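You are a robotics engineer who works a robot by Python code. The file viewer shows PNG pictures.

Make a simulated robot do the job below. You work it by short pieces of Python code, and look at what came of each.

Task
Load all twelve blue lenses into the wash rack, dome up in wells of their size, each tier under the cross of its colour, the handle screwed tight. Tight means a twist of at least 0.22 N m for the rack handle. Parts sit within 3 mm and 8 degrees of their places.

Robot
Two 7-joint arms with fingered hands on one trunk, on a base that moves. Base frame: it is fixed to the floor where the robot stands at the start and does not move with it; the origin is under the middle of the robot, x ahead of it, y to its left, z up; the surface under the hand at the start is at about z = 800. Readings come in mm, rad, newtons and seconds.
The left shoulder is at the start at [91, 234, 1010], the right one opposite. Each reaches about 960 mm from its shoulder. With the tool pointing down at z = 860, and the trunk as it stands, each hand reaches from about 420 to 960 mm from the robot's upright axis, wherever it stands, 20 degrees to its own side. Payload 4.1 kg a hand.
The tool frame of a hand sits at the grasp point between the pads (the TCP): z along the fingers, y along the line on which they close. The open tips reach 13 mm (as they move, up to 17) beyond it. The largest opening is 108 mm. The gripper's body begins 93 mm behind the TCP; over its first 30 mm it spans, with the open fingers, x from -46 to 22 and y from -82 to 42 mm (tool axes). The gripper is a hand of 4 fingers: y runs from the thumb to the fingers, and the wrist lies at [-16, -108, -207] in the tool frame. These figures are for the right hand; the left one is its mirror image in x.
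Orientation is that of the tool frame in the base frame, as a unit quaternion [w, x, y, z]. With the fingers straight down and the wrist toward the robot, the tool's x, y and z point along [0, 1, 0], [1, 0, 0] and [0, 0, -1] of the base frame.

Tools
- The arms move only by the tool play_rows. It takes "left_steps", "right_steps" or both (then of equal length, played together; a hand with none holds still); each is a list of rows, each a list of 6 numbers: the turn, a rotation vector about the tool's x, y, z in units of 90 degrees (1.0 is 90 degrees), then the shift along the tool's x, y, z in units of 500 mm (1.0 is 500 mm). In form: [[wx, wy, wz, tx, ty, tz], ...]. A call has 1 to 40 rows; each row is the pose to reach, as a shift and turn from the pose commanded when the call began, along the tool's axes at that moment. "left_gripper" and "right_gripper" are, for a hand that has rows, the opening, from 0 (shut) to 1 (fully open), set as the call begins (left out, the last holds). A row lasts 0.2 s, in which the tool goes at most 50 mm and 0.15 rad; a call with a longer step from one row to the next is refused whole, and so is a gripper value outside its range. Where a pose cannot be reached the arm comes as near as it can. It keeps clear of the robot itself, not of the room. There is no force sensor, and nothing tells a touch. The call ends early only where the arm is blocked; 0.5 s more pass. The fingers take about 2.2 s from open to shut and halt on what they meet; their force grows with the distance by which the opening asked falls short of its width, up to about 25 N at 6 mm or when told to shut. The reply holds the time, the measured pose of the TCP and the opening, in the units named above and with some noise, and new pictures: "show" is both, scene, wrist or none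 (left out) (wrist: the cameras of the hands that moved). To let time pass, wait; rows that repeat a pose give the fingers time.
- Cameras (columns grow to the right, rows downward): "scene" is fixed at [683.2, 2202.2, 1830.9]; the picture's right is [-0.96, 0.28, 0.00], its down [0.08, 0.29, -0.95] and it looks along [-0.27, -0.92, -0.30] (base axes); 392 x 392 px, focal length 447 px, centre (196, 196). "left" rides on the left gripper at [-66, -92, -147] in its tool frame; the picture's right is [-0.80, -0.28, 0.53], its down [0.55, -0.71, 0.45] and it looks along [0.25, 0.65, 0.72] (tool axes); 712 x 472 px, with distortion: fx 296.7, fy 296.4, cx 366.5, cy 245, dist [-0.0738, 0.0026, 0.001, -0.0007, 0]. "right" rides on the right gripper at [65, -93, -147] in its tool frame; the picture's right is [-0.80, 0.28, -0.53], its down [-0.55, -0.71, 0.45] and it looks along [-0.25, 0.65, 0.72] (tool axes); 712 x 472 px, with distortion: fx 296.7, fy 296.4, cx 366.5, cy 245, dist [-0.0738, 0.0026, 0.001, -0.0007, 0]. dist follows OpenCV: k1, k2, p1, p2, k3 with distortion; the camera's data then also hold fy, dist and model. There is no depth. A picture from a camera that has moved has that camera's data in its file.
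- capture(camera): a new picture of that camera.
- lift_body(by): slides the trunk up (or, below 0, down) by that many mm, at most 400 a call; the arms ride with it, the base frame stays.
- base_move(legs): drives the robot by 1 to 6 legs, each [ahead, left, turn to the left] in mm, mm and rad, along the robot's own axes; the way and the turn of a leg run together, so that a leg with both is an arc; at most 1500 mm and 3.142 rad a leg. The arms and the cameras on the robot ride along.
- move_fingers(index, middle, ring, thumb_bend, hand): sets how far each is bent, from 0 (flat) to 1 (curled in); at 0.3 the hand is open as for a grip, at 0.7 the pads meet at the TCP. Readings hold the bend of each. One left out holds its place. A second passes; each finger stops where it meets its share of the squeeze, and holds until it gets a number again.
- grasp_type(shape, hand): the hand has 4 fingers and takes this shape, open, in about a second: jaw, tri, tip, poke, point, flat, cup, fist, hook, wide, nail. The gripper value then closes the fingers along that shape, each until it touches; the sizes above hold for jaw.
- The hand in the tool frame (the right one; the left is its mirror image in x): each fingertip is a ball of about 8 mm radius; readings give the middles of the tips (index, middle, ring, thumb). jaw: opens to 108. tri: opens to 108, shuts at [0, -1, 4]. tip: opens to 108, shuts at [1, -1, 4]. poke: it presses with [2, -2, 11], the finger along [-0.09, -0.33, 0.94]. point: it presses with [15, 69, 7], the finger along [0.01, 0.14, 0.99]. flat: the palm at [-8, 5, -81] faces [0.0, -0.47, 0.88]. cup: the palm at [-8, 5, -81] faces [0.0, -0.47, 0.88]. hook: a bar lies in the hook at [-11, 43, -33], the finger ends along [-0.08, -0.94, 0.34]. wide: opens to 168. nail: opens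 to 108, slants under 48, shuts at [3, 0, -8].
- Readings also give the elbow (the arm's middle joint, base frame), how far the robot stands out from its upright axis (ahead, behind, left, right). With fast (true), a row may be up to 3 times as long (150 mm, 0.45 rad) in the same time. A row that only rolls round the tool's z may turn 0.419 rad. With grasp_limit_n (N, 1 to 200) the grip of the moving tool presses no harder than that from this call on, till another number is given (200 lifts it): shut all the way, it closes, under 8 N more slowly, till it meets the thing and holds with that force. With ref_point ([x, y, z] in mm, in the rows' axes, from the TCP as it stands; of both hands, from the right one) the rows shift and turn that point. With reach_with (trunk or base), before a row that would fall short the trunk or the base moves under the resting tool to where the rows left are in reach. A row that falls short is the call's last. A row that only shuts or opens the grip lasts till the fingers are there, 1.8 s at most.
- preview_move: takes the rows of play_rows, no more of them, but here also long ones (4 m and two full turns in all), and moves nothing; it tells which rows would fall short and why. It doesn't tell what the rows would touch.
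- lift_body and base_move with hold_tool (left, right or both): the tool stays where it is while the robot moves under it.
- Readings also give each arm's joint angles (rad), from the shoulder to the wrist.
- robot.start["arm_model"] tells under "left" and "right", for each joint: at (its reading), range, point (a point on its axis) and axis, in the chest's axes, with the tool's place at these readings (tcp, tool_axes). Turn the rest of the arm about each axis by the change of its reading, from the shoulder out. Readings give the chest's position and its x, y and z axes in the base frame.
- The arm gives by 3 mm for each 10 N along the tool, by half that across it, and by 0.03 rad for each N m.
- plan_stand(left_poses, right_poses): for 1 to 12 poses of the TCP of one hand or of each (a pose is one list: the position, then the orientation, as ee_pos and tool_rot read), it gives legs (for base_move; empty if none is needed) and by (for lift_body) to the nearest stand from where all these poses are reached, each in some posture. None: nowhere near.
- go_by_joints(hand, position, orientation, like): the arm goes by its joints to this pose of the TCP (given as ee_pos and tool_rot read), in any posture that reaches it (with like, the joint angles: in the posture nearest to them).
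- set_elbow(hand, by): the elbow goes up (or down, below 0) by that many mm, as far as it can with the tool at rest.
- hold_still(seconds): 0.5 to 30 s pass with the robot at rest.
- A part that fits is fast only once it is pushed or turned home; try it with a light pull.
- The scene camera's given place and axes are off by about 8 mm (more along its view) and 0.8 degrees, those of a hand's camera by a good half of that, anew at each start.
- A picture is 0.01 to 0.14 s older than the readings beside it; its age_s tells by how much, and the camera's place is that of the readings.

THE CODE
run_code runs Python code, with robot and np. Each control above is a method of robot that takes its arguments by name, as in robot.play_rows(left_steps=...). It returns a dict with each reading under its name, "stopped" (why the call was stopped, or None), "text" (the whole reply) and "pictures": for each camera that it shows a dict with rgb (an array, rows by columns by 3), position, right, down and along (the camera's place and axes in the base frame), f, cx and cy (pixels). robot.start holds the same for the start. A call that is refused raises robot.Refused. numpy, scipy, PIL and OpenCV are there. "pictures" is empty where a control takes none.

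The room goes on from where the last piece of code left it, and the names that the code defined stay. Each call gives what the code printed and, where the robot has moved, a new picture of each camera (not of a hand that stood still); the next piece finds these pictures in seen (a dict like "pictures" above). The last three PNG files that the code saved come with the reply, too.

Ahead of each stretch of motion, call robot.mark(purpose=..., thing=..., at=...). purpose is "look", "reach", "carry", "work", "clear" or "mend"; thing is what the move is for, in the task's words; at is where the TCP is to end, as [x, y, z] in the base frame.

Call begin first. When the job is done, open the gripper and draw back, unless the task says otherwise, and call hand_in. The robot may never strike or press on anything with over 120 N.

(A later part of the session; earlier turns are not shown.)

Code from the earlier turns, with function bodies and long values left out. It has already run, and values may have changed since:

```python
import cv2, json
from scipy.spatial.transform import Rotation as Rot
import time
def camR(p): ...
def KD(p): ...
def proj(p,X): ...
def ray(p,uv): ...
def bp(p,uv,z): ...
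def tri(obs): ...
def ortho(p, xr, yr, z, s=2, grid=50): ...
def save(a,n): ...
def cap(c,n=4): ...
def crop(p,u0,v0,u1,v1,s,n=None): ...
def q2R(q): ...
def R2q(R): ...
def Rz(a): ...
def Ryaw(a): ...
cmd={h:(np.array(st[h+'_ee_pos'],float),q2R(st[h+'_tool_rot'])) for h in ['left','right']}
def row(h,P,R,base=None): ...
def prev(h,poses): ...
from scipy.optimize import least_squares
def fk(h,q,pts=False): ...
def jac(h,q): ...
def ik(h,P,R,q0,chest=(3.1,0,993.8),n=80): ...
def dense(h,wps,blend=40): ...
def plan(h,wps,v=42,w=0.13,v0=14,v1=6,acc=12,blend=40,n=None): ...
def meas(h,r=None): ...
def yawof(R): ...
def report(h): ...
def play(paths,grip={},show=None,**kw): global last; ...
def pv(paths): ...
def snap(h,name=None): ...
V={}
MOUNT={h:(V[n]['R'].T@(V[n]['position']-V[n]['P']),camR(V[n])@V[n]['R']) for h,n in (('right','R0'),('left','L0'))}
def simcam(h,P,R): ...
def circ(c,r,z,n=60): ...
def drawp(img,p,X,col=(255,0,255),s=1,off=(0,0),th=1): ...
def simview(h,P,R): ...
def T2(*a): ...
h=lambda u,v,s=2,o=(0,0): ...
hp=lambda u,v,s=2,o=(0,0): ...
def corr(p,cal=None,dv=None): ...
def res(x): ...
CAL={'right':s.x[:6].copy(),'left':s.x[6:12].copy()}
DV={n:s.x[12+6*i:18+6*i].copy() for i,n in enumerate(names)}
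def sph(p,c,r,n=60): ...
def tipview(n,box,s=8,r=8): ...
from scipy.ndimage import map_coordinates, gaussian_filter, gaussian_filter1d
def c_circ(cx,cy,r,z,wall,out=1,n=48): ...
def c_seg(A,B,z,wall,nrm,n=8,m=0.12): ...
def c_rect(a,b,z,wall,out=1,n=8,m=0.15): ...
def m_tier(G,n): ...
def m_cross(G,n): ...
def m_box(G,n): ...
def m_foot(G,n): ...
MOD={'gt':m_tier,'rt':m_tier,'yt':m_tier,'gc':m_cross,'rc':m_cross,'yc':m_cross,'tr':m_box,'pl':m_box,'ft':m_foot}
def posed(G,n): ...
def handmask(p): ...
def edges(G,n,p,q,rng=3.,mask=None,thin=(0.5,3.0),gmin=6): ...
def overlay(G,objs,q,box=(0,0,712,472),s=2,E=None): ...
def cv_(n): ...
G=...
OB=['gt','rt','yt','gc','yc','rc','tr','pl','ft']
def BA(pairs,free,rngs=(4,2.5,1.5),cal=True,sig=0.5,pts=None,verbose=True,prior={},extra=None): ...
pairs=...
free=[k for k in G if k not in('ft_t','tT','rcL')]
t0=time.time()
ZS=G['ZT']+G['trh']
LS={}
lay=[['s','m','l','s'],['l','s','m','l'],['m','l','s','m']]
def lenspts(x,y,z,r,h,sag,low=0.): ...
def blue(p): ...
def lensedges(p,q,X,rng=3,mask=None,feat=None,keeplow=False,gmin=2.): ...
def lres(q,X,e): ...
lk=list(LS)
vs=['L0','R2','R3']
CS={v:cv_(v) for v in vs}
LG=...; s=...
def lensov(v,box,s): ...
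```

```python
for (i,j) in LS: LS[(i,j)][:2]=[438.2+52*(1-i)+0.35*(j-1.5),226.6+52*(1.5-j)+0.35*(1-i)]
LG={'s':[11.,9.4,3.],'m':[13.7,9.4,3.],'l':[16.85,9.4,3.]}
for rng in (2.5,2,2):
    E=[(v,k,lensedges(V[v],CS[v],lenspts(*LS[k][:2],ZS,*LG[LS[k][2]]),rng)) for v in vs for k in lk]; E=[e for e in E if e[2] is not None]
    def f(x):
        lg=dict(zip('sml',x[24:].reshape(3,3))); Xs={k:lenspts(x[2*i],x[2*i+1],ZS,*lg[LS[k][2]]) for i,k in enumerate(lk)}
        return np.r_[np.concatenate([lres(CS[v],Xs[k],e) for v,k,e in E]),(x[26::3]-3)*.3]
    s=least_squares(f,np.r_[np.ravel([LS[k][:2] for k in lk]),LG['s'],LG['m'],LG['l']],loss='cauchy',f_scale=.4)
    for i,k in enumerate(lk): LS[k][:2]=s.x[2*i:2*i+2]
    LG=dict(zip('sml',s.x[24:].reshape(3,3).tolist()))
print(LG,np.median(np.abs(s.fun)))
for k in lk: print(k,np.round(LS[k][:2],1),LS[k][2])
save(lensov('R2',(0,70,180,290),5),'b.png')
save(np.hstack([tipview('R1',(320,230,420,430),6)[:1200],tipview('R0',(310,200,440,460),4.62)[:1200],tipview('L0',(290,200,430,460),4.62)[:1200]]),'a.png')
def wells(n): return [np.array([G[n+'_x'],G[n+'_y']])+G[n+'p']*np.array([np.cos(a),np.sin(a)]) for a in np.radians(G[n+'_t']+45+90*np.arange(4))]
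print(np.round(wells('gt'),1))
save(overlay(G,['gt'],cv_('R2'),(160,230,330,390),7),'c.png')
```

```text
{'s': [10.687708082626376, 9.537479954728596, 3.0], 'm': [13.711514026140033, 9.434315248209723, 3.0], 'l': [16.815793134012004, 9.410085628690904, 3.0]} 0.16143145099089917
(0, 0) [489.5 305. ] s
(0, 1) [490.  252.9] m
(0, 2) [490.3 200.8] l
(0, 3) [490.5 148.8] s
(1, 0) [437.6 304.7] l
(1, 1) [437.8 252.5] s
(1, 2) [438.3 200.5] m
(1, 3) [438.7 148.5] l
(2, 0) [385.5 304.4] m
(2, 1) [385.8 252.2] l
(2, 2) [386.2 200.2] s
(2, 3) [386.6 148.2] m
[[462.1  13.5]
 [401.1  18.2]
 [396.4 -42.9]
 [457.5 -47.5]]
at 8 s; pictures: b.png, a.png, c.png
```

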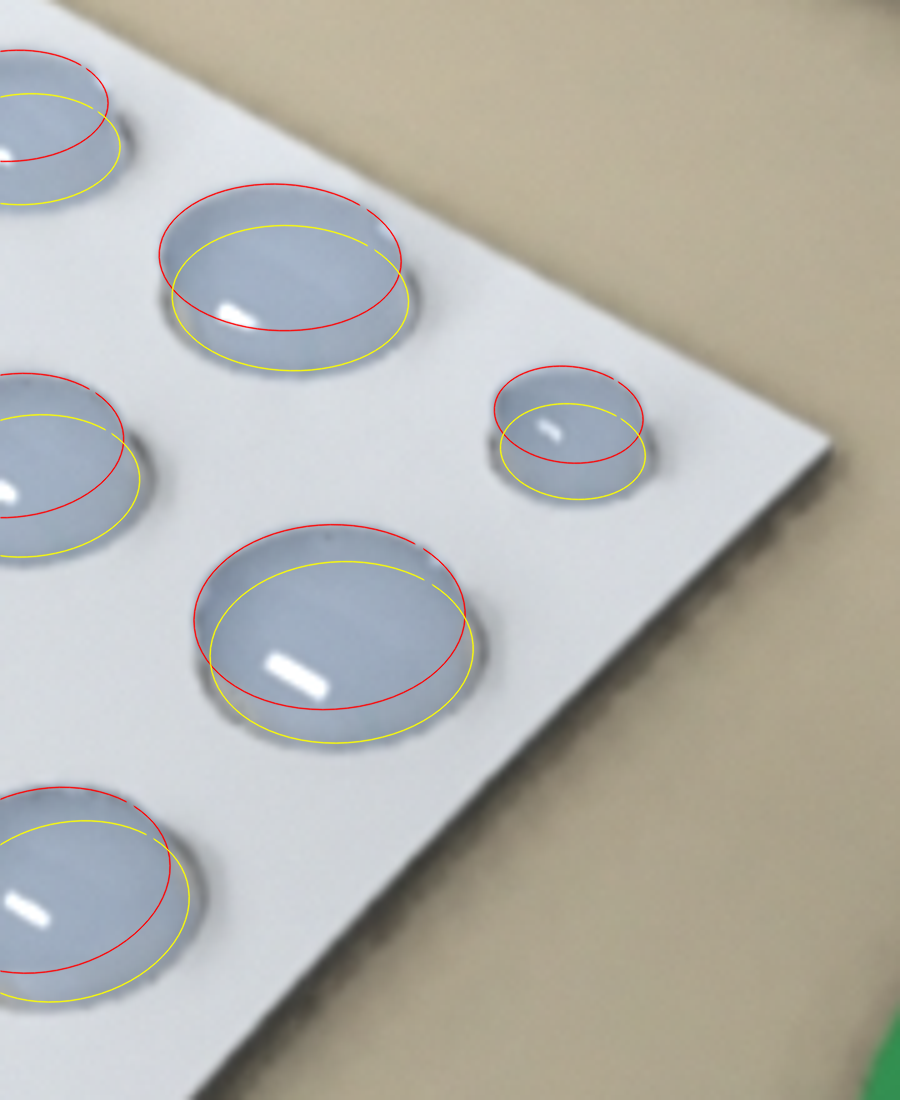

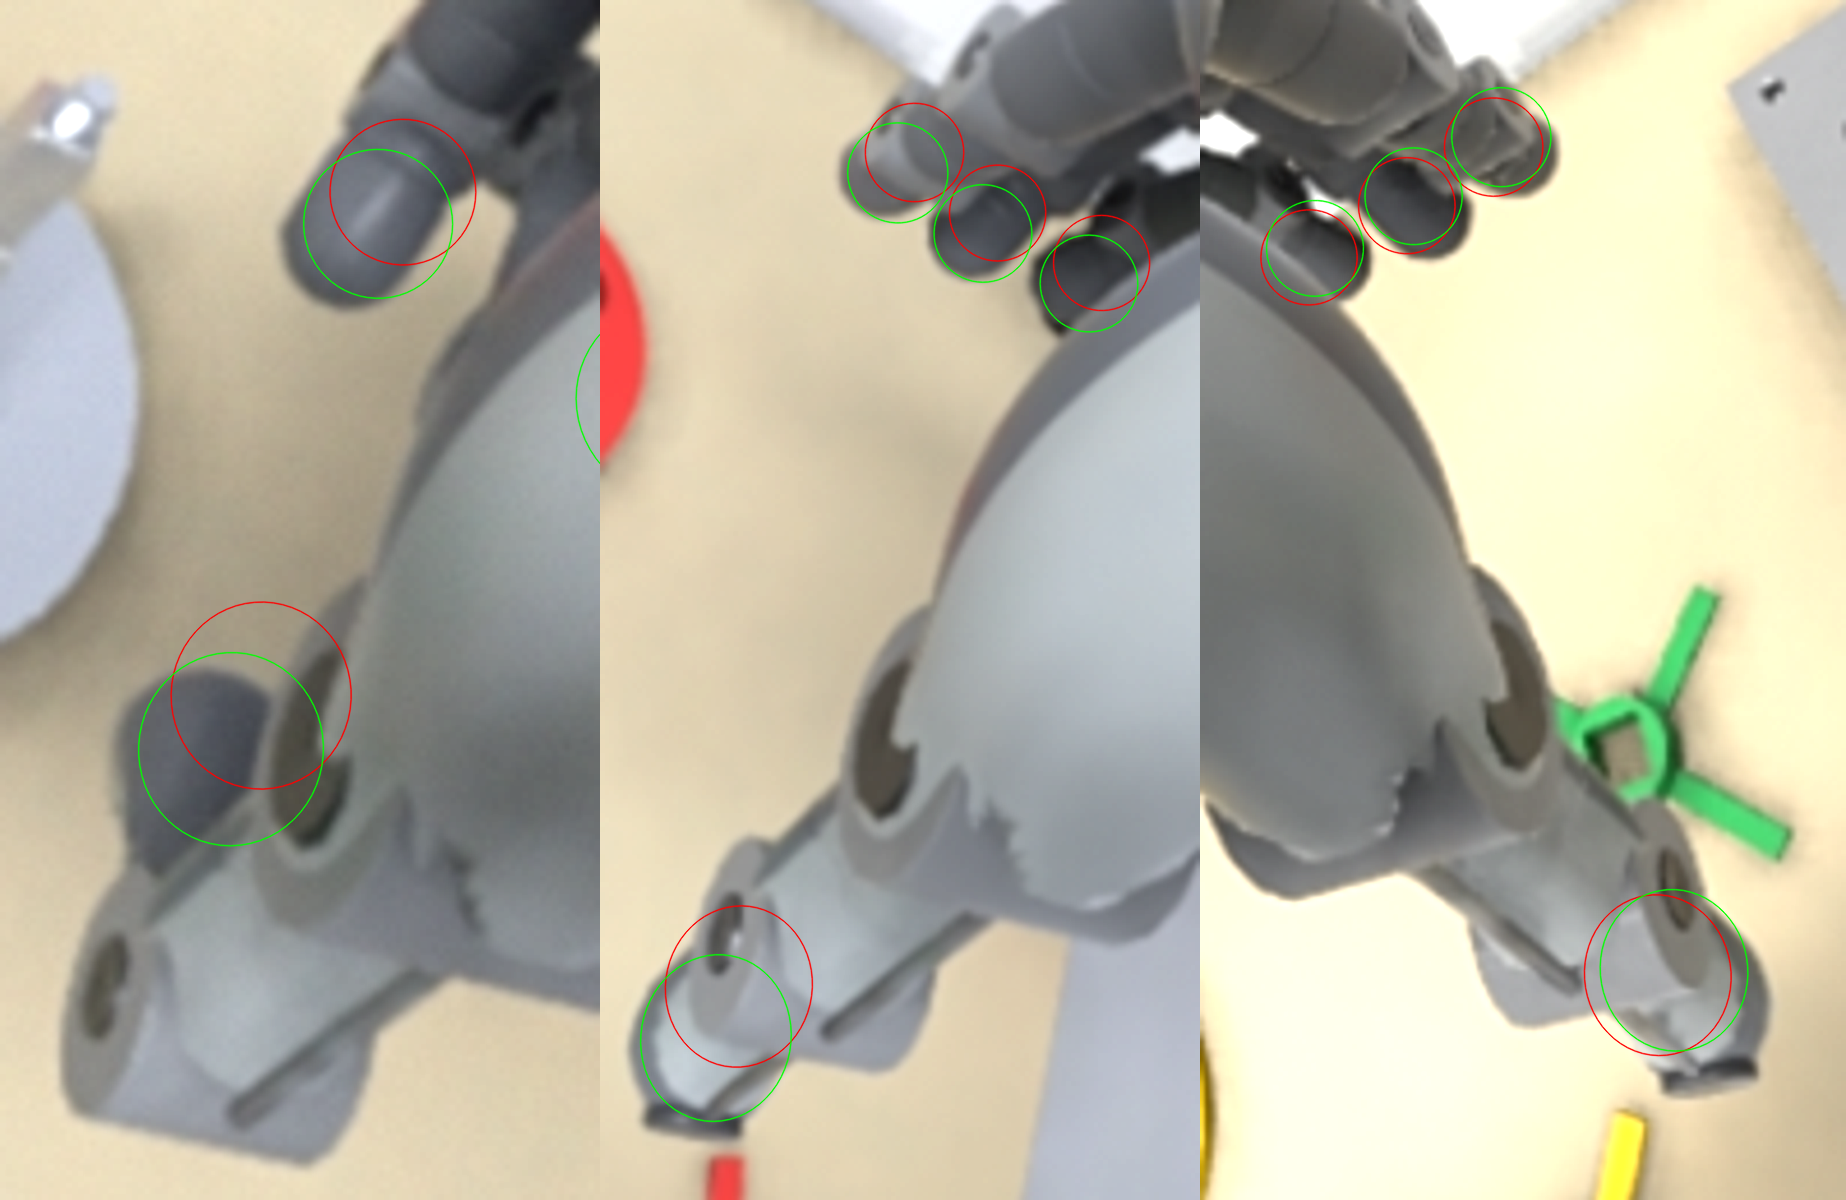

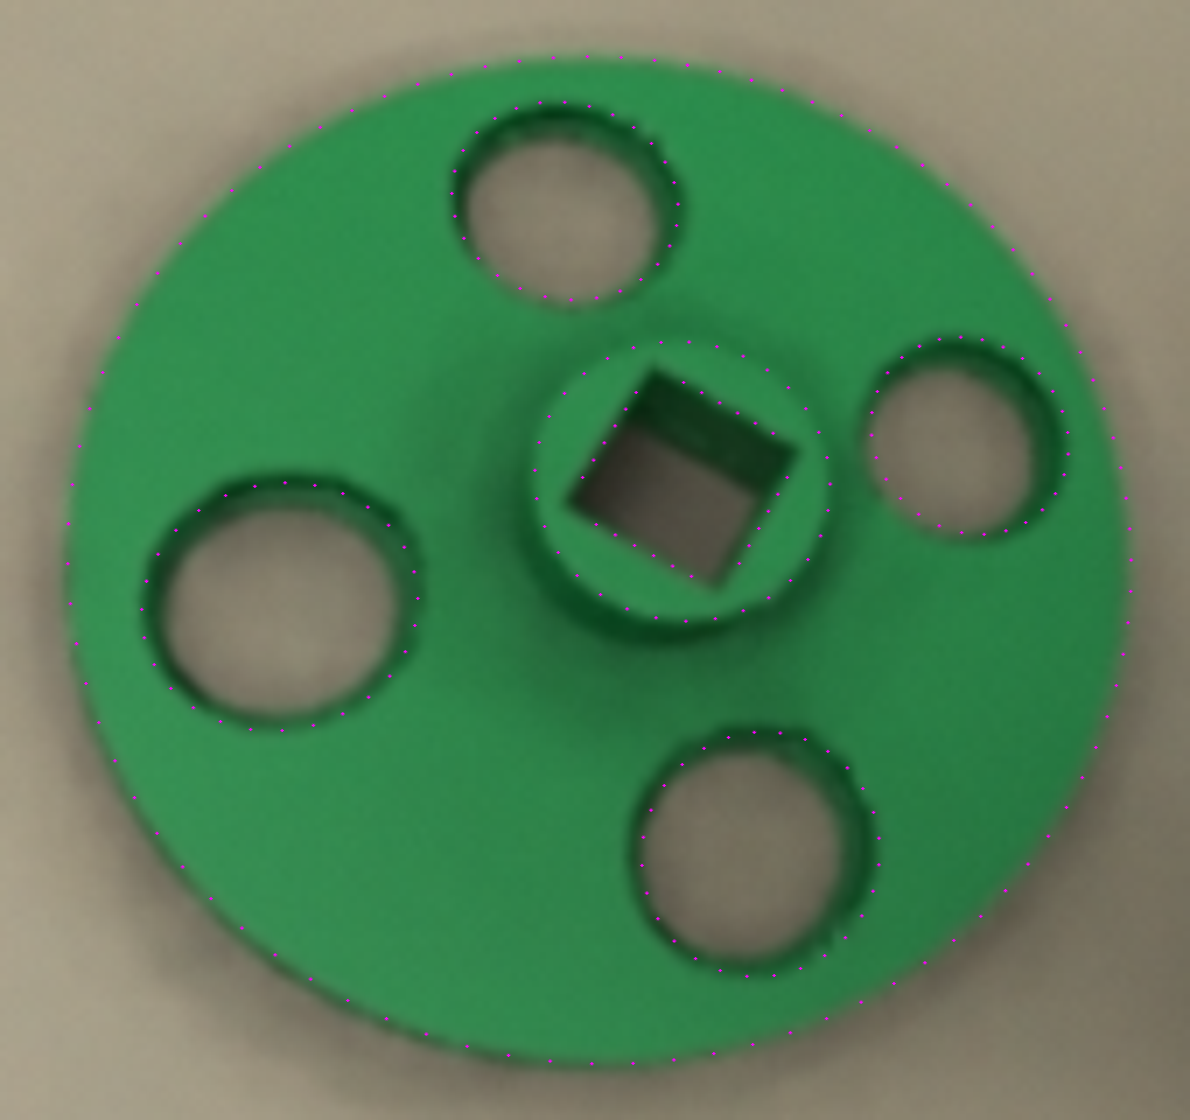

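```python
k=(2,3); x,y=LS[k][:2]
robot.mark(purpose='reach',thing='blue lens',at=[x,y,845])
p=plan('right',[((x,y,845),Ryaw(40))])
if pv({'right':p}):
    last=robot.grasp_type(shape='tri',hand='right'); print(last['right_fingertips'],last['right_grip_width'],last['right_bend'])
    play({'right':plan('right',[((x,y,845),Ryaw(40))],n=9)},grip={'right':0.34}); print(last['right_fingertips'],last['right_bend'])
    snap('right','R4')
    save(tipview('R4',(270,200,450,460),4.5),'a.png')
```

```text
7 rows OK
[[9.1, 60.6, 4.1], [-10.0, 56.9, 4.9], [-27.1, -7.9, -59.4], [-6.8, -60.0, 1.7]] 102.3 [0.31, 0.34, 0.95, 0.3]
right t 11.5 pos [384.6 148.6 846. ] yaw 39.9 err [-2.   0.4  1. ] rot(mrad) [-2.  1. -1.] grip 35.8 tri q [ 1.78  0.43 -1.24  2.07 -1.98  1.36 -1.75]
{"right joints allow a turn about the tool's z of": [6.283, -0.873]}
[[8.7, 25.9, 3.8], [-9.4, 25.7, 4.2], [-27.1, -7.9, -59.4], [-2.2, -27.3, 2.7]] [0.57, 0.57, 0.95, 0.57]
at 11 s; pictures: scene, right, a.png
```

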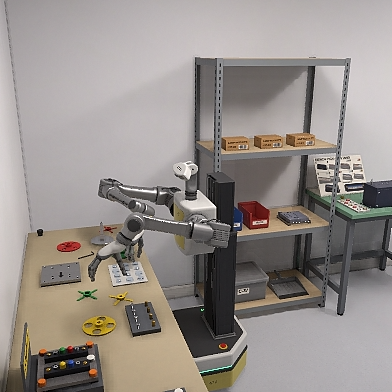

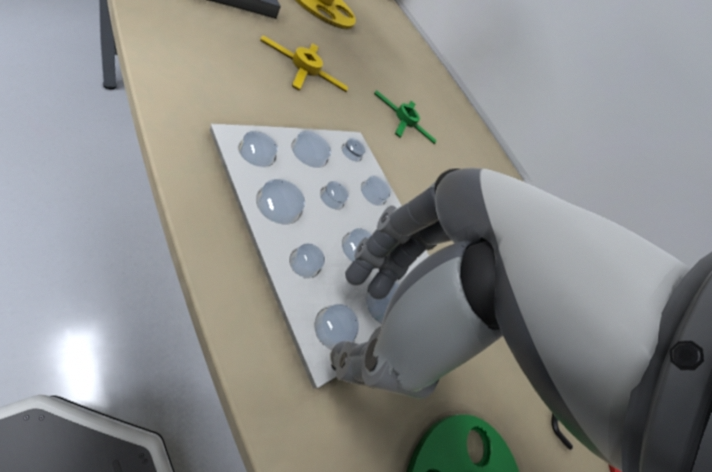

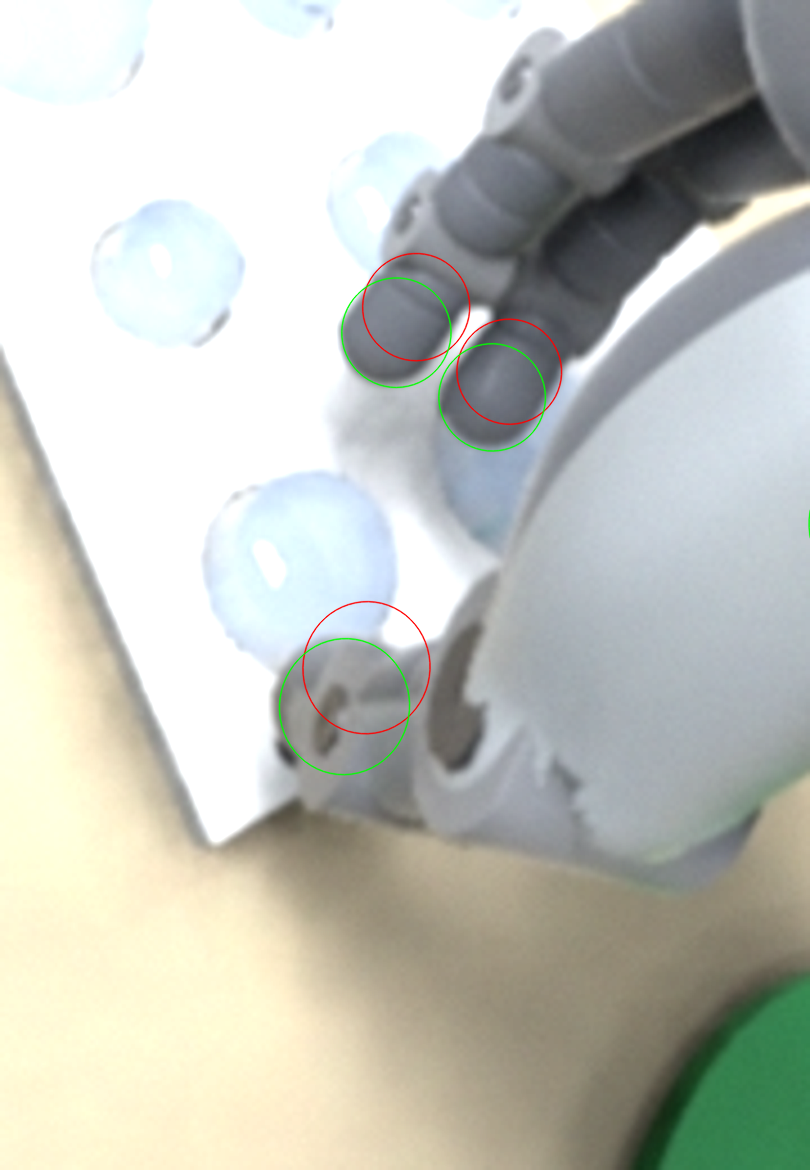

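```python
# better tier model: outer well rim only on the far side (thin-wall rule off), plus ledge edge
G.update(tT=7.,hZ=20.1,ZT=G['ZT']-1+0,gtw=14.9,rtw=12.,ytw=18.,gtl=12.6,rtl=9.8,ytl=15.7,lZ=3.,trh=G['trh']+1,plh=G['plh']+1,fT=G['fT']+1,cZ=G['cZ']+1,cT=G['cT']+1)
def m_tier(G,n):
    cs=[c_circ(0,0,G['tR'],G['tT'],G['tT'],1,90),c_circ(0,0,G['hR'],G['hZ'],G['hZ']-G['tT'],1,32),c_rect(G[n+'a'],G[n+'a'],G['hZ'],G['hZ'],-1,6,.2)]
    return np.vstack(cs)
def m_tierw(G,n):
    n=n[:2]; cs=[]
    for k in range(4):
        a=np.pi/4+k*np.pi/2; cs.append(c_circ(G[n+'p']*np.cos(a),G[n+'p']*np.sin(a),G[n+'w'],G['tT'],3,-1,28))
    return np.vstack(cs)
img=crop(V['R1'],0,265,160,445,7).copy(); q=cv_('R1')
for w in wells('gt'):
    for r,z,col in ((15,G['ZT']+7,(255,0,255)),(12.7,G['ZT']+3.5,(255,255,0)),(12.7,G['ZT'],(0,255,255))):
        X=circ(w,r,z,40); uv=(proj(q,X)-(0,265)+.5)*7-.5
        for u in uv: cv2.circle(img,tuple(np.round(u*16).astype(int)),16,col,-1,cv2.LINE_AA,4)
save(img*1.3,'a.png')
save(overlay(G,['gt','tr','yc','gc','yt'],corr(V['R4'])),'b.png')
```

```text
at 11 s; pictures: a.png, b.png
```

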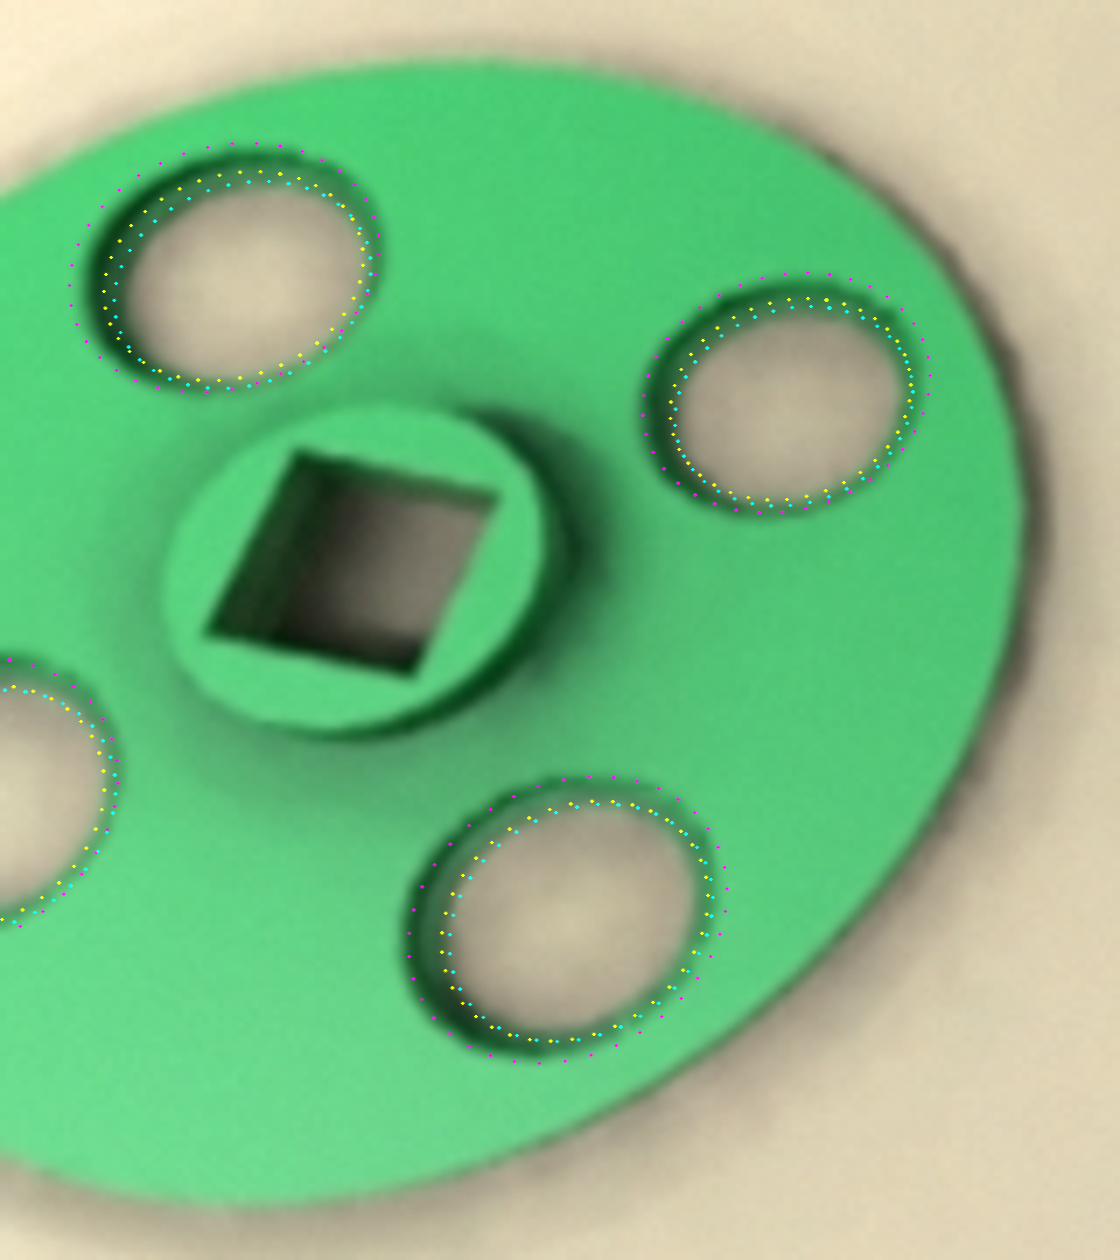

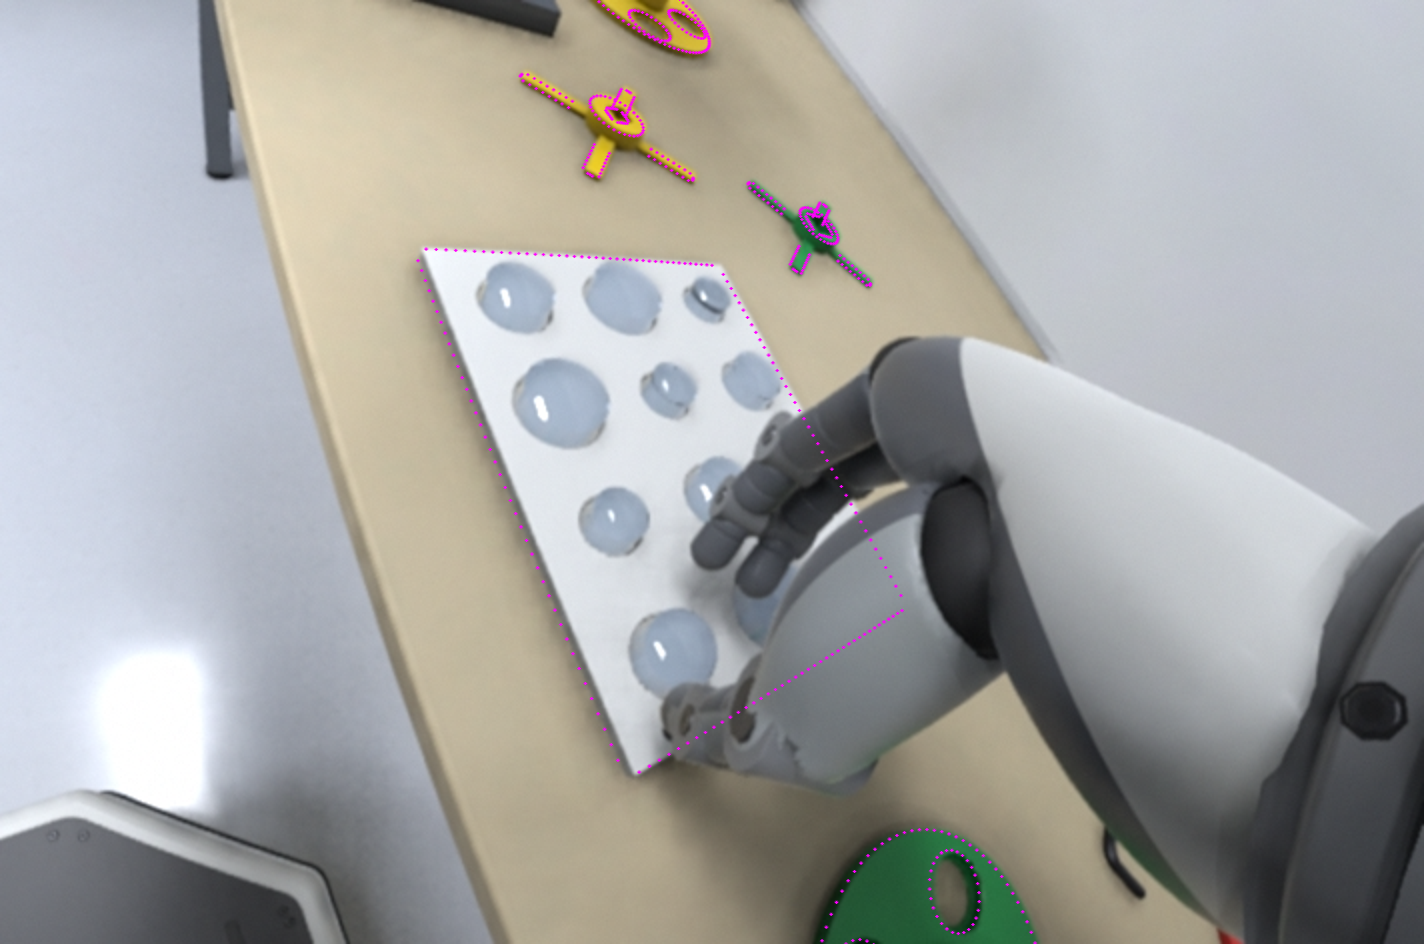

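```python
def m_tier(G,n):
    cs=[c_circ(0,0,G['tR'],G['tT'],G['tT'],1,90),c_circ(0,0,G['hR'],G['hZ'],G['hZ']-G['tT'],1,32),c_rect(G[n+'a'],G[n+'a'],G['hZ'],G['hZ'],-1,6,.2)]
    for r,z,wl in ((G[n+'l'],G['lZ'],3),(G[n+'l'],0,3),(G[n+'w'],G['tT'],3.5)):
        for k in range(4):
            a=np.pi/4+k*np.pi/2; cs.append(c_circ(G['wp']*np.cos(a),G['wp']*np.sin(a),r,z,wl,-1,24))
    return np.vstack(cs)
for n in('gt','rt','yt'): MOD[n]=m_tier
KIND=np.r_[np.zeros(146),np.ones(96),np.full(96,2),np.full(96,3)].astype(int)
WIDX=np.r_[np.full(146,-1),np.tile(np.repeat(np.arange(4),24),3)]
FILLED={'gt':set(),'rt':set(),'yt':set()}
def edges(G,n,p,q,rng=3.,mask=None,thin=(0.5,3.0),gmin=6):
    X,T,N,W,up=posed(G,n); uv=proj(q,X); t=proj(q,X+T*0.1)-uv; t/=np.linalg.norm(t,axis=1)[:,None]+1e-12
    nn=np.c_[-t[:,1],t[:,0]]; sg=np.sign(np.sum((proj(q,X+N*0.1)-uv)*nn,1)); nn*=sg[:,None]
    wv=np.sum((proj(q,X-W[:,None]*up)-uv)*nn,1)
    ok=~((wv>thin[0])&(wv<thin[1])); mode=np.zeros(len(X),int)
    if n in FILLED:
        c=q['position']-X; sl=np.sum(c*N,1)/(c@up); gap=G[n+'w']-G[n+'l']; dz=G['tT']-G['lZ']
        ok=np.where(KIND==0,ok,False)
        ok|=(KIND==1)&(sl<-0.03)&(-sl*dz<gap-0.5); ok|=(KIND==2)&(sl>0.03); mode[(KIND==1)|(KIND==2)]=1
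        a=(KIND==3)&(-sl*dz>gap+0.3); ok|=a; mode[a]=1
        a=(KIND==3)&(wv>1.2); ok|=a; mode[a]=2
        ok&=~np.isin(WIDX,list(p.get('filled',{}).get(n,[])))
    ok&=(uv[:,0]>5)&(uv[:,0]<706)&(uv[:,1]>5)&(uv[:,1]<466)
    m=p.get('mask',None) if mask is None else mask
    if m is None: m=handmask(p)
    ii=np.where(ok)[0]; ii=ii[m[uv[ii,1].astype(int),uv[ii,0].astype(int)]==0]
    if len(ii)<4: return None
    s=np.arange(-rng-2,rng+2.01,0.25); S=uv[ii,None,:]+s[None,:,None]*nn[ii,None,:]
    img=p['rgb'].astype(float)
    pr=np.stack([np.mean([map_coordinates(img[:,:,c],[S[...,1]+o*t[ii,1,None],S[...,0]+o*t[ii,0,None]],order=1,mode='nearest') for o in(-.7,0,.7)],0) for c in range(3)],-1)
    dg=gaussian_filter1d(pr,2.5,axis=1,order=1)*4; g=np.linalg.norm(dg,axis=2); md=mode[ii]
    if n in FILLED:
        g[md==1]=np.maximum(dg[md==1][:,:,{'g':0,'r':1,'y':2}[n[0]]],0)
        g[md==2]=np.maximum(-dg[md==2][:,:,{'g':1,'r':0,'y':0}[n[0]]],0)
    gw=g*(np.abs(s)<=rng)*np.exp(-0.5*(s/(rng*1.2))**2); k=np.clip(gw.argmax(1),2,len(s)-3); r=np.arange(len(ii))
    for _ in range(4):
        k=np.clip(k+(g[r,k+1]>g[r,k]).astype(int)-(g[r,k-1]>g[r,k]).astype(int),2,len(s)-3)
    a,b,c=g[r,k-1],g[r,k],g[r,k+1]; d=s[k]+0.25*np.clip(0.5*(a-c)/(a-2*b+c-1e-9),-1,1)
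    ins=pr[r,np.clip(k-7,0,len(s)-1)]; good=(b>gmin)&(np.abs(d)<rng)
    ch=ins/(ins.sum(1)[:,None]+1)
    if n[0]=='g': good&=ch[:,1]>0.42
    if n[0]=='r': good&=ch[:,0]>0.5
    if n[0]=='y': good&=ch[:,2]<0.22
    if good.sum()<4: return None
    return ii[good],(uv[ii]+d[:,None]*nn[ii])[good],nn[ii][good]
_hm=handmask
def handmask(p):
    m=_hm(p)
    if 'tips' in p and np.linalg.norm(p['tips'][0]-p['tips'][3])<100:
        q=corr(p)
        for i in (0,1,3):
            t=p['tips'][i]; sgn=1 if i<3 else -1
            X=np.vstack([sph(q,p['P']+p['R']@(t+np.array(o)),9.5) for o in((0,0,0),(0,sgn*10,-20),(0,sgn*16,-45))])
            cv2.fillConvexPoly(m,cv2.convexHull(proj(q,X).astype(np.int32)),1)
    return m
for k in('gtp','rtp','ytp'): G.pop(k)
G.update(wp=42.7,gtw=14.6,gtl=12.,rtw=11.7,rtl=9.2,ytw=17.7,ytl=15.,lZ=3.5,tra=81.6,tr_x=438.2)
pairs+= [('R4',o) for o in('gt','tr','yc','gc','yt')]
free=[k for k in G if k not in('ft_t','rcL')]
BA(pairs,free,rngs=(2.5,1.5))
save(overlay(G,['gt'],cv_('R1'),(0,265,160,445),7)*1.3,'a.png')
```

```text
cal [ 2.  -4.2  4.3  0.3 -1.9 -6.1 -3.  -0.   2.2  7.  -4.6 -0.9] sd [1.2 1.  1.5 0.7 0.7 0.8 1.3 1.2 1.6 1.1 1.2 1. ]
L0 [ 0.1  0.   0.4  0.1  0.3 -0.4] [('yt', 170, 0.16), ('gc', 45, 0.18), ('pl', 160, 0.09), ('tr', 74, 0.08), ('rt', 107, 0.07)]
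L1 [-0.   0.  -0.4 -0.2 -0.2  0.4] [('yt', 192, 0.13), ('gc', 109, 0.16), ('yc', 106, 0.12), ('pl', 85, 0.08)]
R0 [-0.   0.3  0.1 -0.8  0.3  0.2] [('gt', 48, 0.13), ('rt', 192, 0.13), ('pl', 140, 0.07), ('ft', 79, 0.12)]
R1 [-0.2 -0.  -0.   0.8 -0.4 -0.4] [('gt', 184, 0.13), ('rt', 217, 0.13), ('pl', 74, 0.05), ('ft', 65, 0.17)]
R2 [ 0.2 -0.1  0.8  0.7 -0.4  0.7] [('gt', 233, 0.09), ('pl', 99, 0.08), ('tr', 61, 0.06), ('rc', 88, 0.12), ('gc', 5, 0.67)]
R3 [ 0.3 -0.2 -0.3 -0.2 -0.3 -0.2] [('gt', 144, 0.13), ('pl', 101, 0.07), ('tr', 113, 0.04), ('yc', 107, 0.08), ('gc', 106, 0.16)]
R4 [-0.2  0.1 -0.6 -0.6 -0.  -0.3] [('gt', 58, 0.17), ('tr', 94, 0.07), ('yc', 108, 0.15), ('gc', 100, 0.2), ('yt', 68, 0.19)]
ZT 799.74(2.10), tR 63.80(0.07), tT 5.44(0.14), hR 17.33(0.05), hZ 18.74(0.15), gta 10.30(0.05), rta 8.15(0.11), yta 6.27(0.07), gtw 14.65(0.08), rtw 11.50(0.12), ytw 17.41(0.17), cR 17.30(0.06), cZ 11.73(0.19), cW 4.76(0.04), cT 2.52(0.19), gcL 57.65(0.16), ycL 57.60(0.12), tra 81.48(0.10), trb 107.45(0.12), trh 5.92(0.19), pla 90.41(0.12), plb 91.45(0.10), plh 17.82(0.20), fR 63.18(0.13), fT 10.91(0.57), gt_x 429.81(0.51), gt_y -13.95(0.51), gt_t -5.07(0.08), rt_x 704.02(0.70), rt_y -178.03(0.71), rt_t 5.63(0.13), yt_x 607.44(0.90), yt_y 634.33(0.90), yt_t 28.31(0.16), gc_x 637.41(0.74), gc_y 377.51(0.76), gc_t -5.15(0.12), yc_x 498.21(0.71), yc_y 447.70(0.73), yc_t 9.16(0.09), tr_x 438.76(0.58), tr_y 227.30(0.58), tr_t 0.37(0.07), pl_x 747.11(0.74), pl_y 155.05(0.75), pl_t 0.12(0.07), ft_x 518.41(0.58), ft_y -205.79(0.60), rc_x 467.79(0.66), rc_y -374.64(0.81), rc_t -26.95(0.25), gtl 11.97(0.05), rtl 8.94(0.09), ytl 14.07(0.11), lZ 1.35(0.34), wp 42.40(0.05)
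at 11 s; pictures: a.png
```

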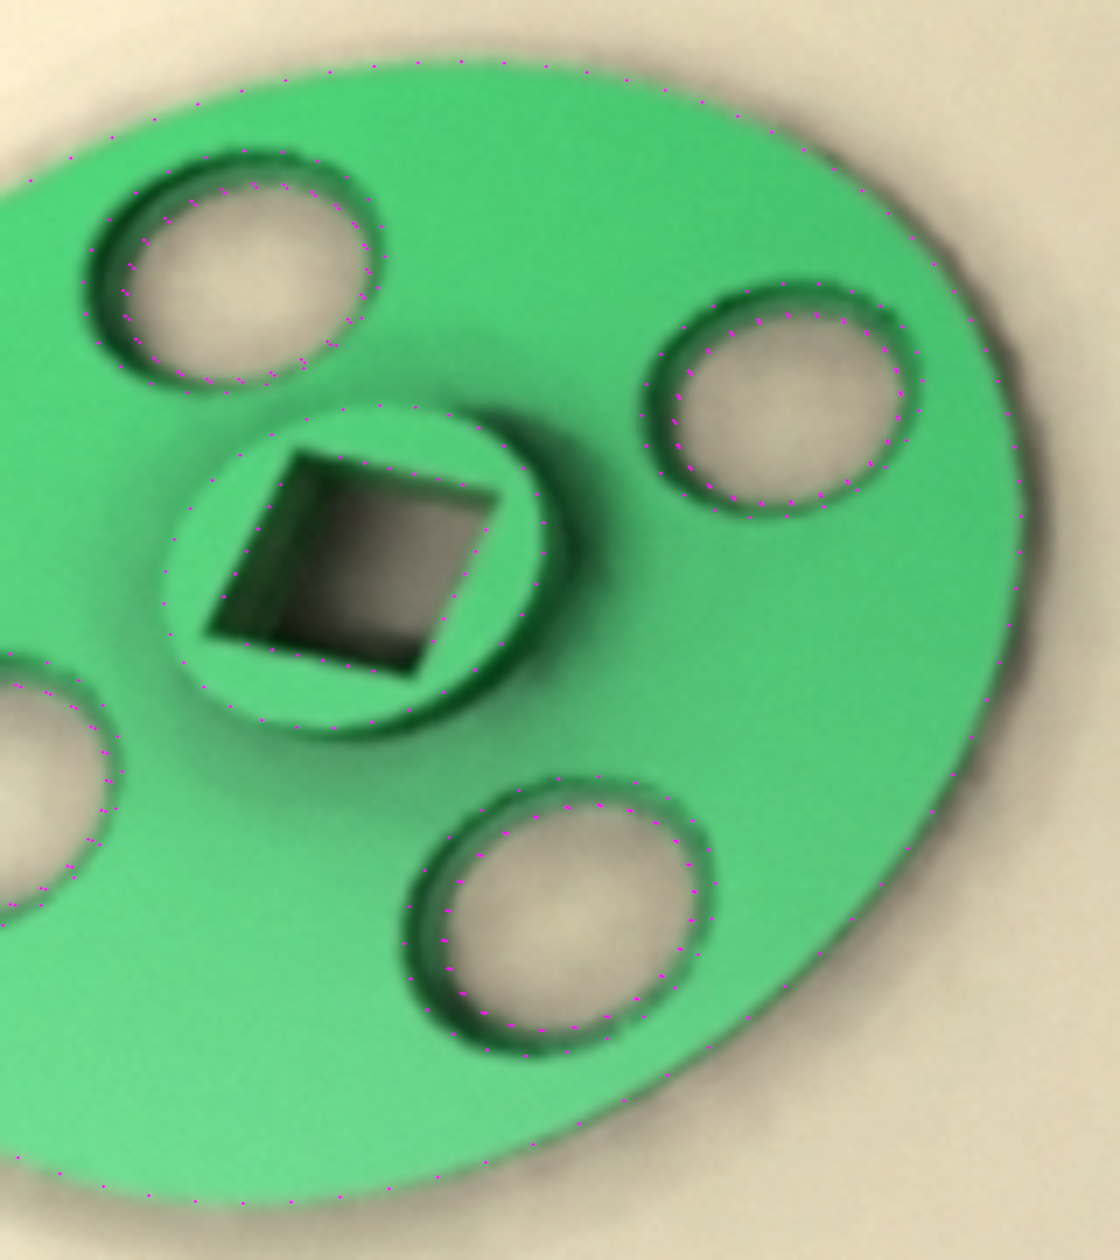

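```python
ZS=G['ZT']+G['trh']
def fitlens(keys,vs,rngs=(2.5,1.5)):
    CS={v:cv_(v) for v in vs}
    for k in keys:
        for rng in rngs:
            E=[(v,lensedges(V[v],CS[v],lenspts(*LS[k][:2],ZS,*LG[LS[k][2]]),rng)) for v in vs]; E=[e for e in E if e[1] is not None]
            s=least_squares(lambda x:np.concatenate([lres(CS[v],lenspts(x[0],x[1],ZS,*LG[LS[k][2]]),e) for v,e in E]),LS[k][:2],loss='cauchy',f_scale=.3)
            LS[k][:2]=s.x
        print(k,LS[k][2],np.round(LS[k][:2],1),len(s.fun),round(np.median(np.abs(s.fun)),2))
fitlens(lk,['L0','R2','R3','R4'])
TILT=Rot.from_euler('x',-1.4,degrees=True).as_matrix()
def Rt(a): return Ryaw(a)@TILT
print([np.round(Rt(0)@t,1) for t in np.array(last['right_fingertips'])])
def err(h): return meas(h)[0]-cmd[h][0]
k=(2,3); R=Rt(40); off=np.array([-0.35,0.3,3.5])
P=np.r_[LS[k][:2],ZS+8.0]-R@off; print(P)
robot.mark(purpose='reach',thing='blue lens',at=list(np.round(P,1)))
Pc=P-err('right')*[1,1,0.5]
play({'right':plan('right',[(Pc+[0,0,14],R),(Pc,R)],v=14,v0=6,v1=3,acc=4,blend=6)})
snap('right','R5'); print(last['right_fingertips'])
save(tipview('R5',(290,240,440,400),7)/1.5,'a.png')
```

```text
(0, 0) s [490.2 305.7] 109 0.13
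(0, 1) m [490.6 253.7] 131 0.14
(0, 2) l [490.9 201.7] 156 0.19
(0, 3) s [491.1 149.6] 127 0.16
(1, 0) l [438.4 305.3] 79 0.12
(1, 1) s [438.5 253.1] 84 0.16
(1, 2) m [439.  201.3] 75 0.13
(1, 3) l [439.2 149.3] 119 0.15
(2, 0) m [386.3 304.9] 86 0.17
(2, 1) l [386.7 252.9] 87 0.16
(2, 2) s [387.  200.9] 85 0.13
(2, 3) m [387.3 149. ] 94 0.21
[array([26. ,  8.7, -3.2]), array([25.8, -9.4, -3.6]), array([ -9.3, -27.1,  59.2]), array([-27.2,  -2.2,  -3.4])]
[386.80809138 148.97510866 817.15649926]
right t 12.9 pos [387.4 146.8 820.2] yaw 39.9 err [-1.4 -1.8  3.5] rot(mrad) [-4.  0. -1.] grip 35.7 tri q [ 1.74  0.41 -1.28  2.09 -2.07  1.35 -1.71]
{"right joints allow a turn about the tool's z of": [6.283, -0.873]}
[[8.7, 25.9, 3.8], [-9.4, 25.7, 4.2], [-27.1, -7.9, -59.4], [-2.3, -25.9, 2.7]]
at 13 s; pictures: scene, right, a.png
```

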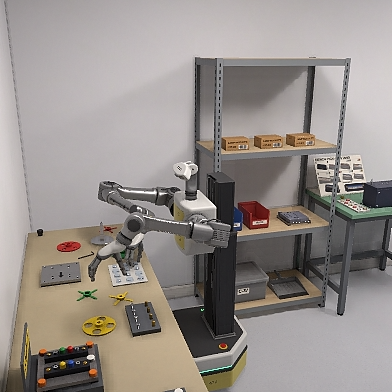

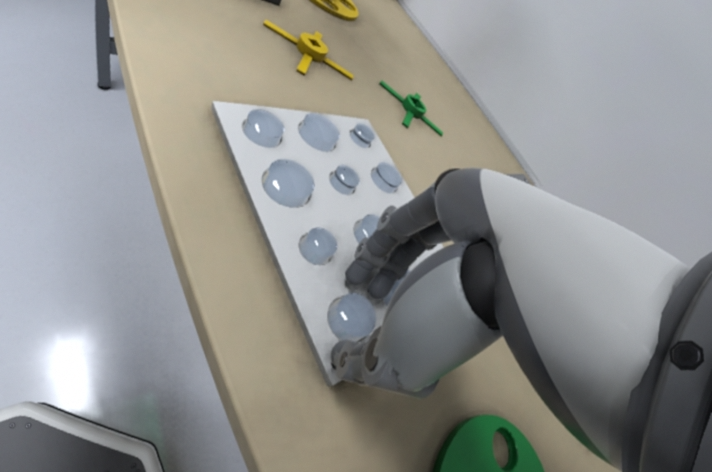

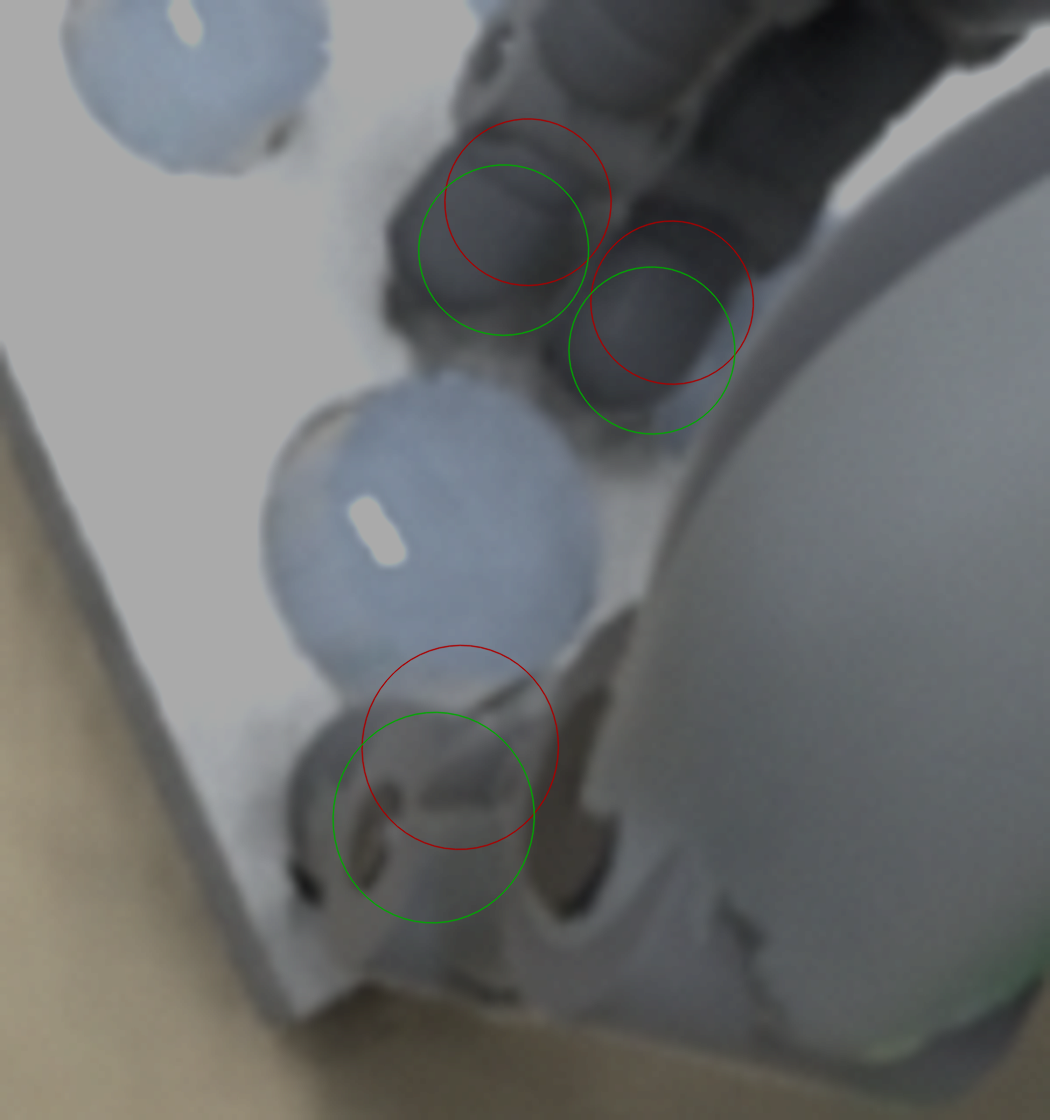

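```python
for n in V:
    p=V[n]; print(n,np.round(p['R'].T@(p['position']-p['P']),2),np.round(Rot.from_matrix((camR(p)@p['R'])@MOUNT[p['hand']][1].T).as_rotvec()*1000,1),p['age_s'])
print(seen['right']['position'],V['R5']['position'],seen['right']['age_s'])
p=robot.capture(camera='right')['pictures']['right']; print(p['position'])
```

```text
R0 [  65.3  -92.3 -148.1] [-0.  0.  0.] 0.049
L0 [ -66.29  -94.01 -146.66] [-0.  0.  0.] 0.04
R1 [  66.59  -93.81 -147.05] [ 0.7 -2.   0.7] 0.026
L1 [ -64.89  -92.91 -147.96] [ 1.4 -1.9 -1.2] 0.05
R2 [  64.28  -93.86 -147.59] [ 2.6 -2.3  1.7] 0.04
R3 [  64.87  -92.77 -149.04] [-0.9  1.9 -1.7] 0.03
R4 [  64.36  -92.22 -147.99] [-1.4 -1.3  0.2] 0.026
R5 [  65.93  -92.83 -147.33] [-3.  -0.2  0.8] 0.04
[271.2 136.1 965.3] [271.2 136.1 965.3] 0.04
[271.2 136.1 965.3]
at 13 s; pictures: none, as the robot has not moved
```

```python
for hh in('right','left'):
    ps=[p for p in V.values() if p['hand']==hh]
    MOUNT[hh]=(np.mean([p['R'].T@(p['position']-p['P']) for p in ps],0),Rot.from_matrix([camR(p)@p['R'] for p in ps]).mean().as_matrix())
def locate(v,objs,rngs=(3,1.5),sp=1.5,sr=3.):
    DV.setdefault(v,np.zeros(6))
    for rng in rngs:
        E=[(o,edges(G,o,V[v],cv_(v),rng)) for o in objs]; E=[e for e in E if e[1] is not None]; Xs={o:posed(G,o)[0] for o,e in E}
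        def f(x):
            q=corr(V[v],dv=x); r=np.concatenate([np.sum((proj(q,Xs[o][ii])-uv)*nn,1) for o,(ii,uv,nn) in E])/.4
            return np.r_[np.sign(r)*np.sqrt(np.log1p((r*1.5)**2))/1.5,x/np.r_[[sp]*3,[sr]*3]]
        s=least_squares(f,DV[v]); DV[v]=s.x
    return s.x,np.sqrt(np.diag(np.linalg.inv(s.jac.T@s.jac)))
def tcp_cam(v,dv=True):
    p=V[v]; q=corr(p,cal=np.zeros(6),dv=DV.get(v) if dv else None); R=camR(q).T@MOUNT[p['hand']][1]
    return q['position']-R@MOUNT[p['hand']][0],R
DVs={k:v.copy() for k,v in DV.items()}
for v in ['R0','R1','R2','R3','R4','R5']:
    objs=[o for vv,o in pairs if vv==(v if v!='R5' else 'R4')]
    x,sd=locate(v,objs); P,R=tcp_cam(v); P1,R1_=tcp_cam(v,False); p=V[v]
    print(v,'vis-cam',np.round(x,1),'| vis-ee',np.round(P-p['P'],1),np.round(Rot.from_matrix(R@p['R'].T).as_rotvec()*1e3,1),'| vis-cmd',np.round(P-p['cmd'][0],1),np.round(Rot.from_matrix(R@p['cmd'][1].T).as_rotvec()*1e3,1),'sd',np.round(sd,1))
```

```text
R0 vis-cam [-0.1  0.5  0.3 -1.6  0.1  0.2] | vis-ee [0.5 0.7 0.4] [-1.   0.7  0.1] | vis-cmd [0.5 0.7 0.4] [-1.   0.7  0.1] sd [0.2 0.1 0.1 0.5 0.7 0.2]
R1 vis-cam [-0.3 -0.  -0.2  1.  -0.7 -0.6] | vis-ee [-0.7  1.3 -0.9] [-0.4 -0.1 -1.5] | vis-cmd [-0.6 -0.5 -0.2] [1.8 3.8 1. ] sd [0.1 0.1 0.1 0.5 0.5 0.2]
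R2 vis-cam [ 0.2 -0.2  0.9  0.9 -0.   0.9] | vis-ee [-1.2 -1.6  0.7] [-1.8  2.  -0.4] | vis-cmd [-0.9  0.2 -0.4] [-0.6 -2.3 -2.3] sd [0.1 0.1 0.1 0.3 0.4 0.2]
R3 vis-cam [ 0.3 -0.3 -0.3 -0.1 -0.3 -0.2] | vis-ee [ 0.4 -0.1  0.6] [ 3.   0.7 -0.2] | vis-cmd [-1.2  0.1  1. ] [-2.9  3.   2.2] sd [0.1 0.1 0.1 0.3 0.3 0.2]
R4 vis-cam [-0.2  0.2 -0.7 -0.8 -0.6 -0.6] | vis-ee [ 1.   0.1 -0.4] [-0.1 -1.6 -0.4] | vis-cmd [-0.9  0.5  0.6] [-2.  -0.8 -1.3] sd [0.1 0.1 0.1 0.4 0.5 0.3]
R5 vis-cam [ 0.7  0.6  0.6 -0.2 -1.8 -1.8] | vis-ee [0.5 1.7 0.2] [ 1.4 -2.6  0.2] | vis-cmd [-0.9 -0.   3.8] [-3.  -2.4 -0.8] sd [0.1 0.1 0.1 0.4 0.5 0.4]
at 13 s; pictures: none, as the robot has not moved
```

```python
OFF={'right':np.array([-0.9,0.,0.3]),'left':np.zeros(3)}
R=Ryaw(40); P=np.r_[LS[k][:2],820.0]-R@np.array([-0.35,0.3,0]); Pc=P-OFF['right']
robot.mark(purpose='reach',thing='blue lens',at=list(np.round(P,1)))
play({'right':[(Pc,R)]})
play({'right':[(Pc,R)]},grip={'right':0},grasp_limit_n=8); print(last['right_fingertips'])
snap('right','R6')
robot.mark(purpose='carry',thing='blue lens',at=list(np.round(P+[0,0,30],1)))
play({'right':plan('right',[(Pc+[0,0,30],R)],v=12,v0=4,v1=8,acc=4)}); print(last['right_fingertips'])
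snap('right','R7')
save(np.hstack([crop(V['R6'],290,240,440,400,6),crop(V['R7'],290,240,440,400,6)])*1.3,'a.png')
```

```text
right t 13.5 pos [385.  147.4 820.8] yaw 40.1 err [-2.8 -1.6  1.1] rot(mrad) [-1.  3.  2.] grip 38.4 tri q [ 1.74  0.41 -1.28  2.08 -2.04  1.34 -1.72]
{"right joints allow a turn about the tool's z of": [6.283, -0.873]}
right t 14.8 pos [384.9 148.1 821.5] yaw 40.1 err [-2.9 -0.9  1.8] rot(mrad) [-1.  3.  2.] grip 20.4 tri q [ 1.74  0.41 -1.28  2.08 -2.04  1.34 -1.73]
{"right joints allow a turn about the tool's z of": [6.283, -0.873]}
[[9.2, 17.5, 5.0], [-9.1, 18.5, 4.5], [-26.9, -7.7, -60.8], [-1.1, -20.3, 3.1]]
right t 16.1 pos [386.9 149.3 851.3] yaw 40.1 err [-0.9  0.3  1.6] rot(mrad) [-1.  3.  2.] grip 19.2 tri q [ 1.78  0.44 -1.24  2.06 -1.97  1.35 -1.76]
{"right joints allow a turn about the tool's z of": [6.283, -0.873]}
[[9.6, 15.5, 3.6], [-9.3, 17.6, 3.6], [-27.2, -4.7, -70.6], [-1.0, -19.6, 3.5]]
at 16 s; pictures: scene, right, a.png
```

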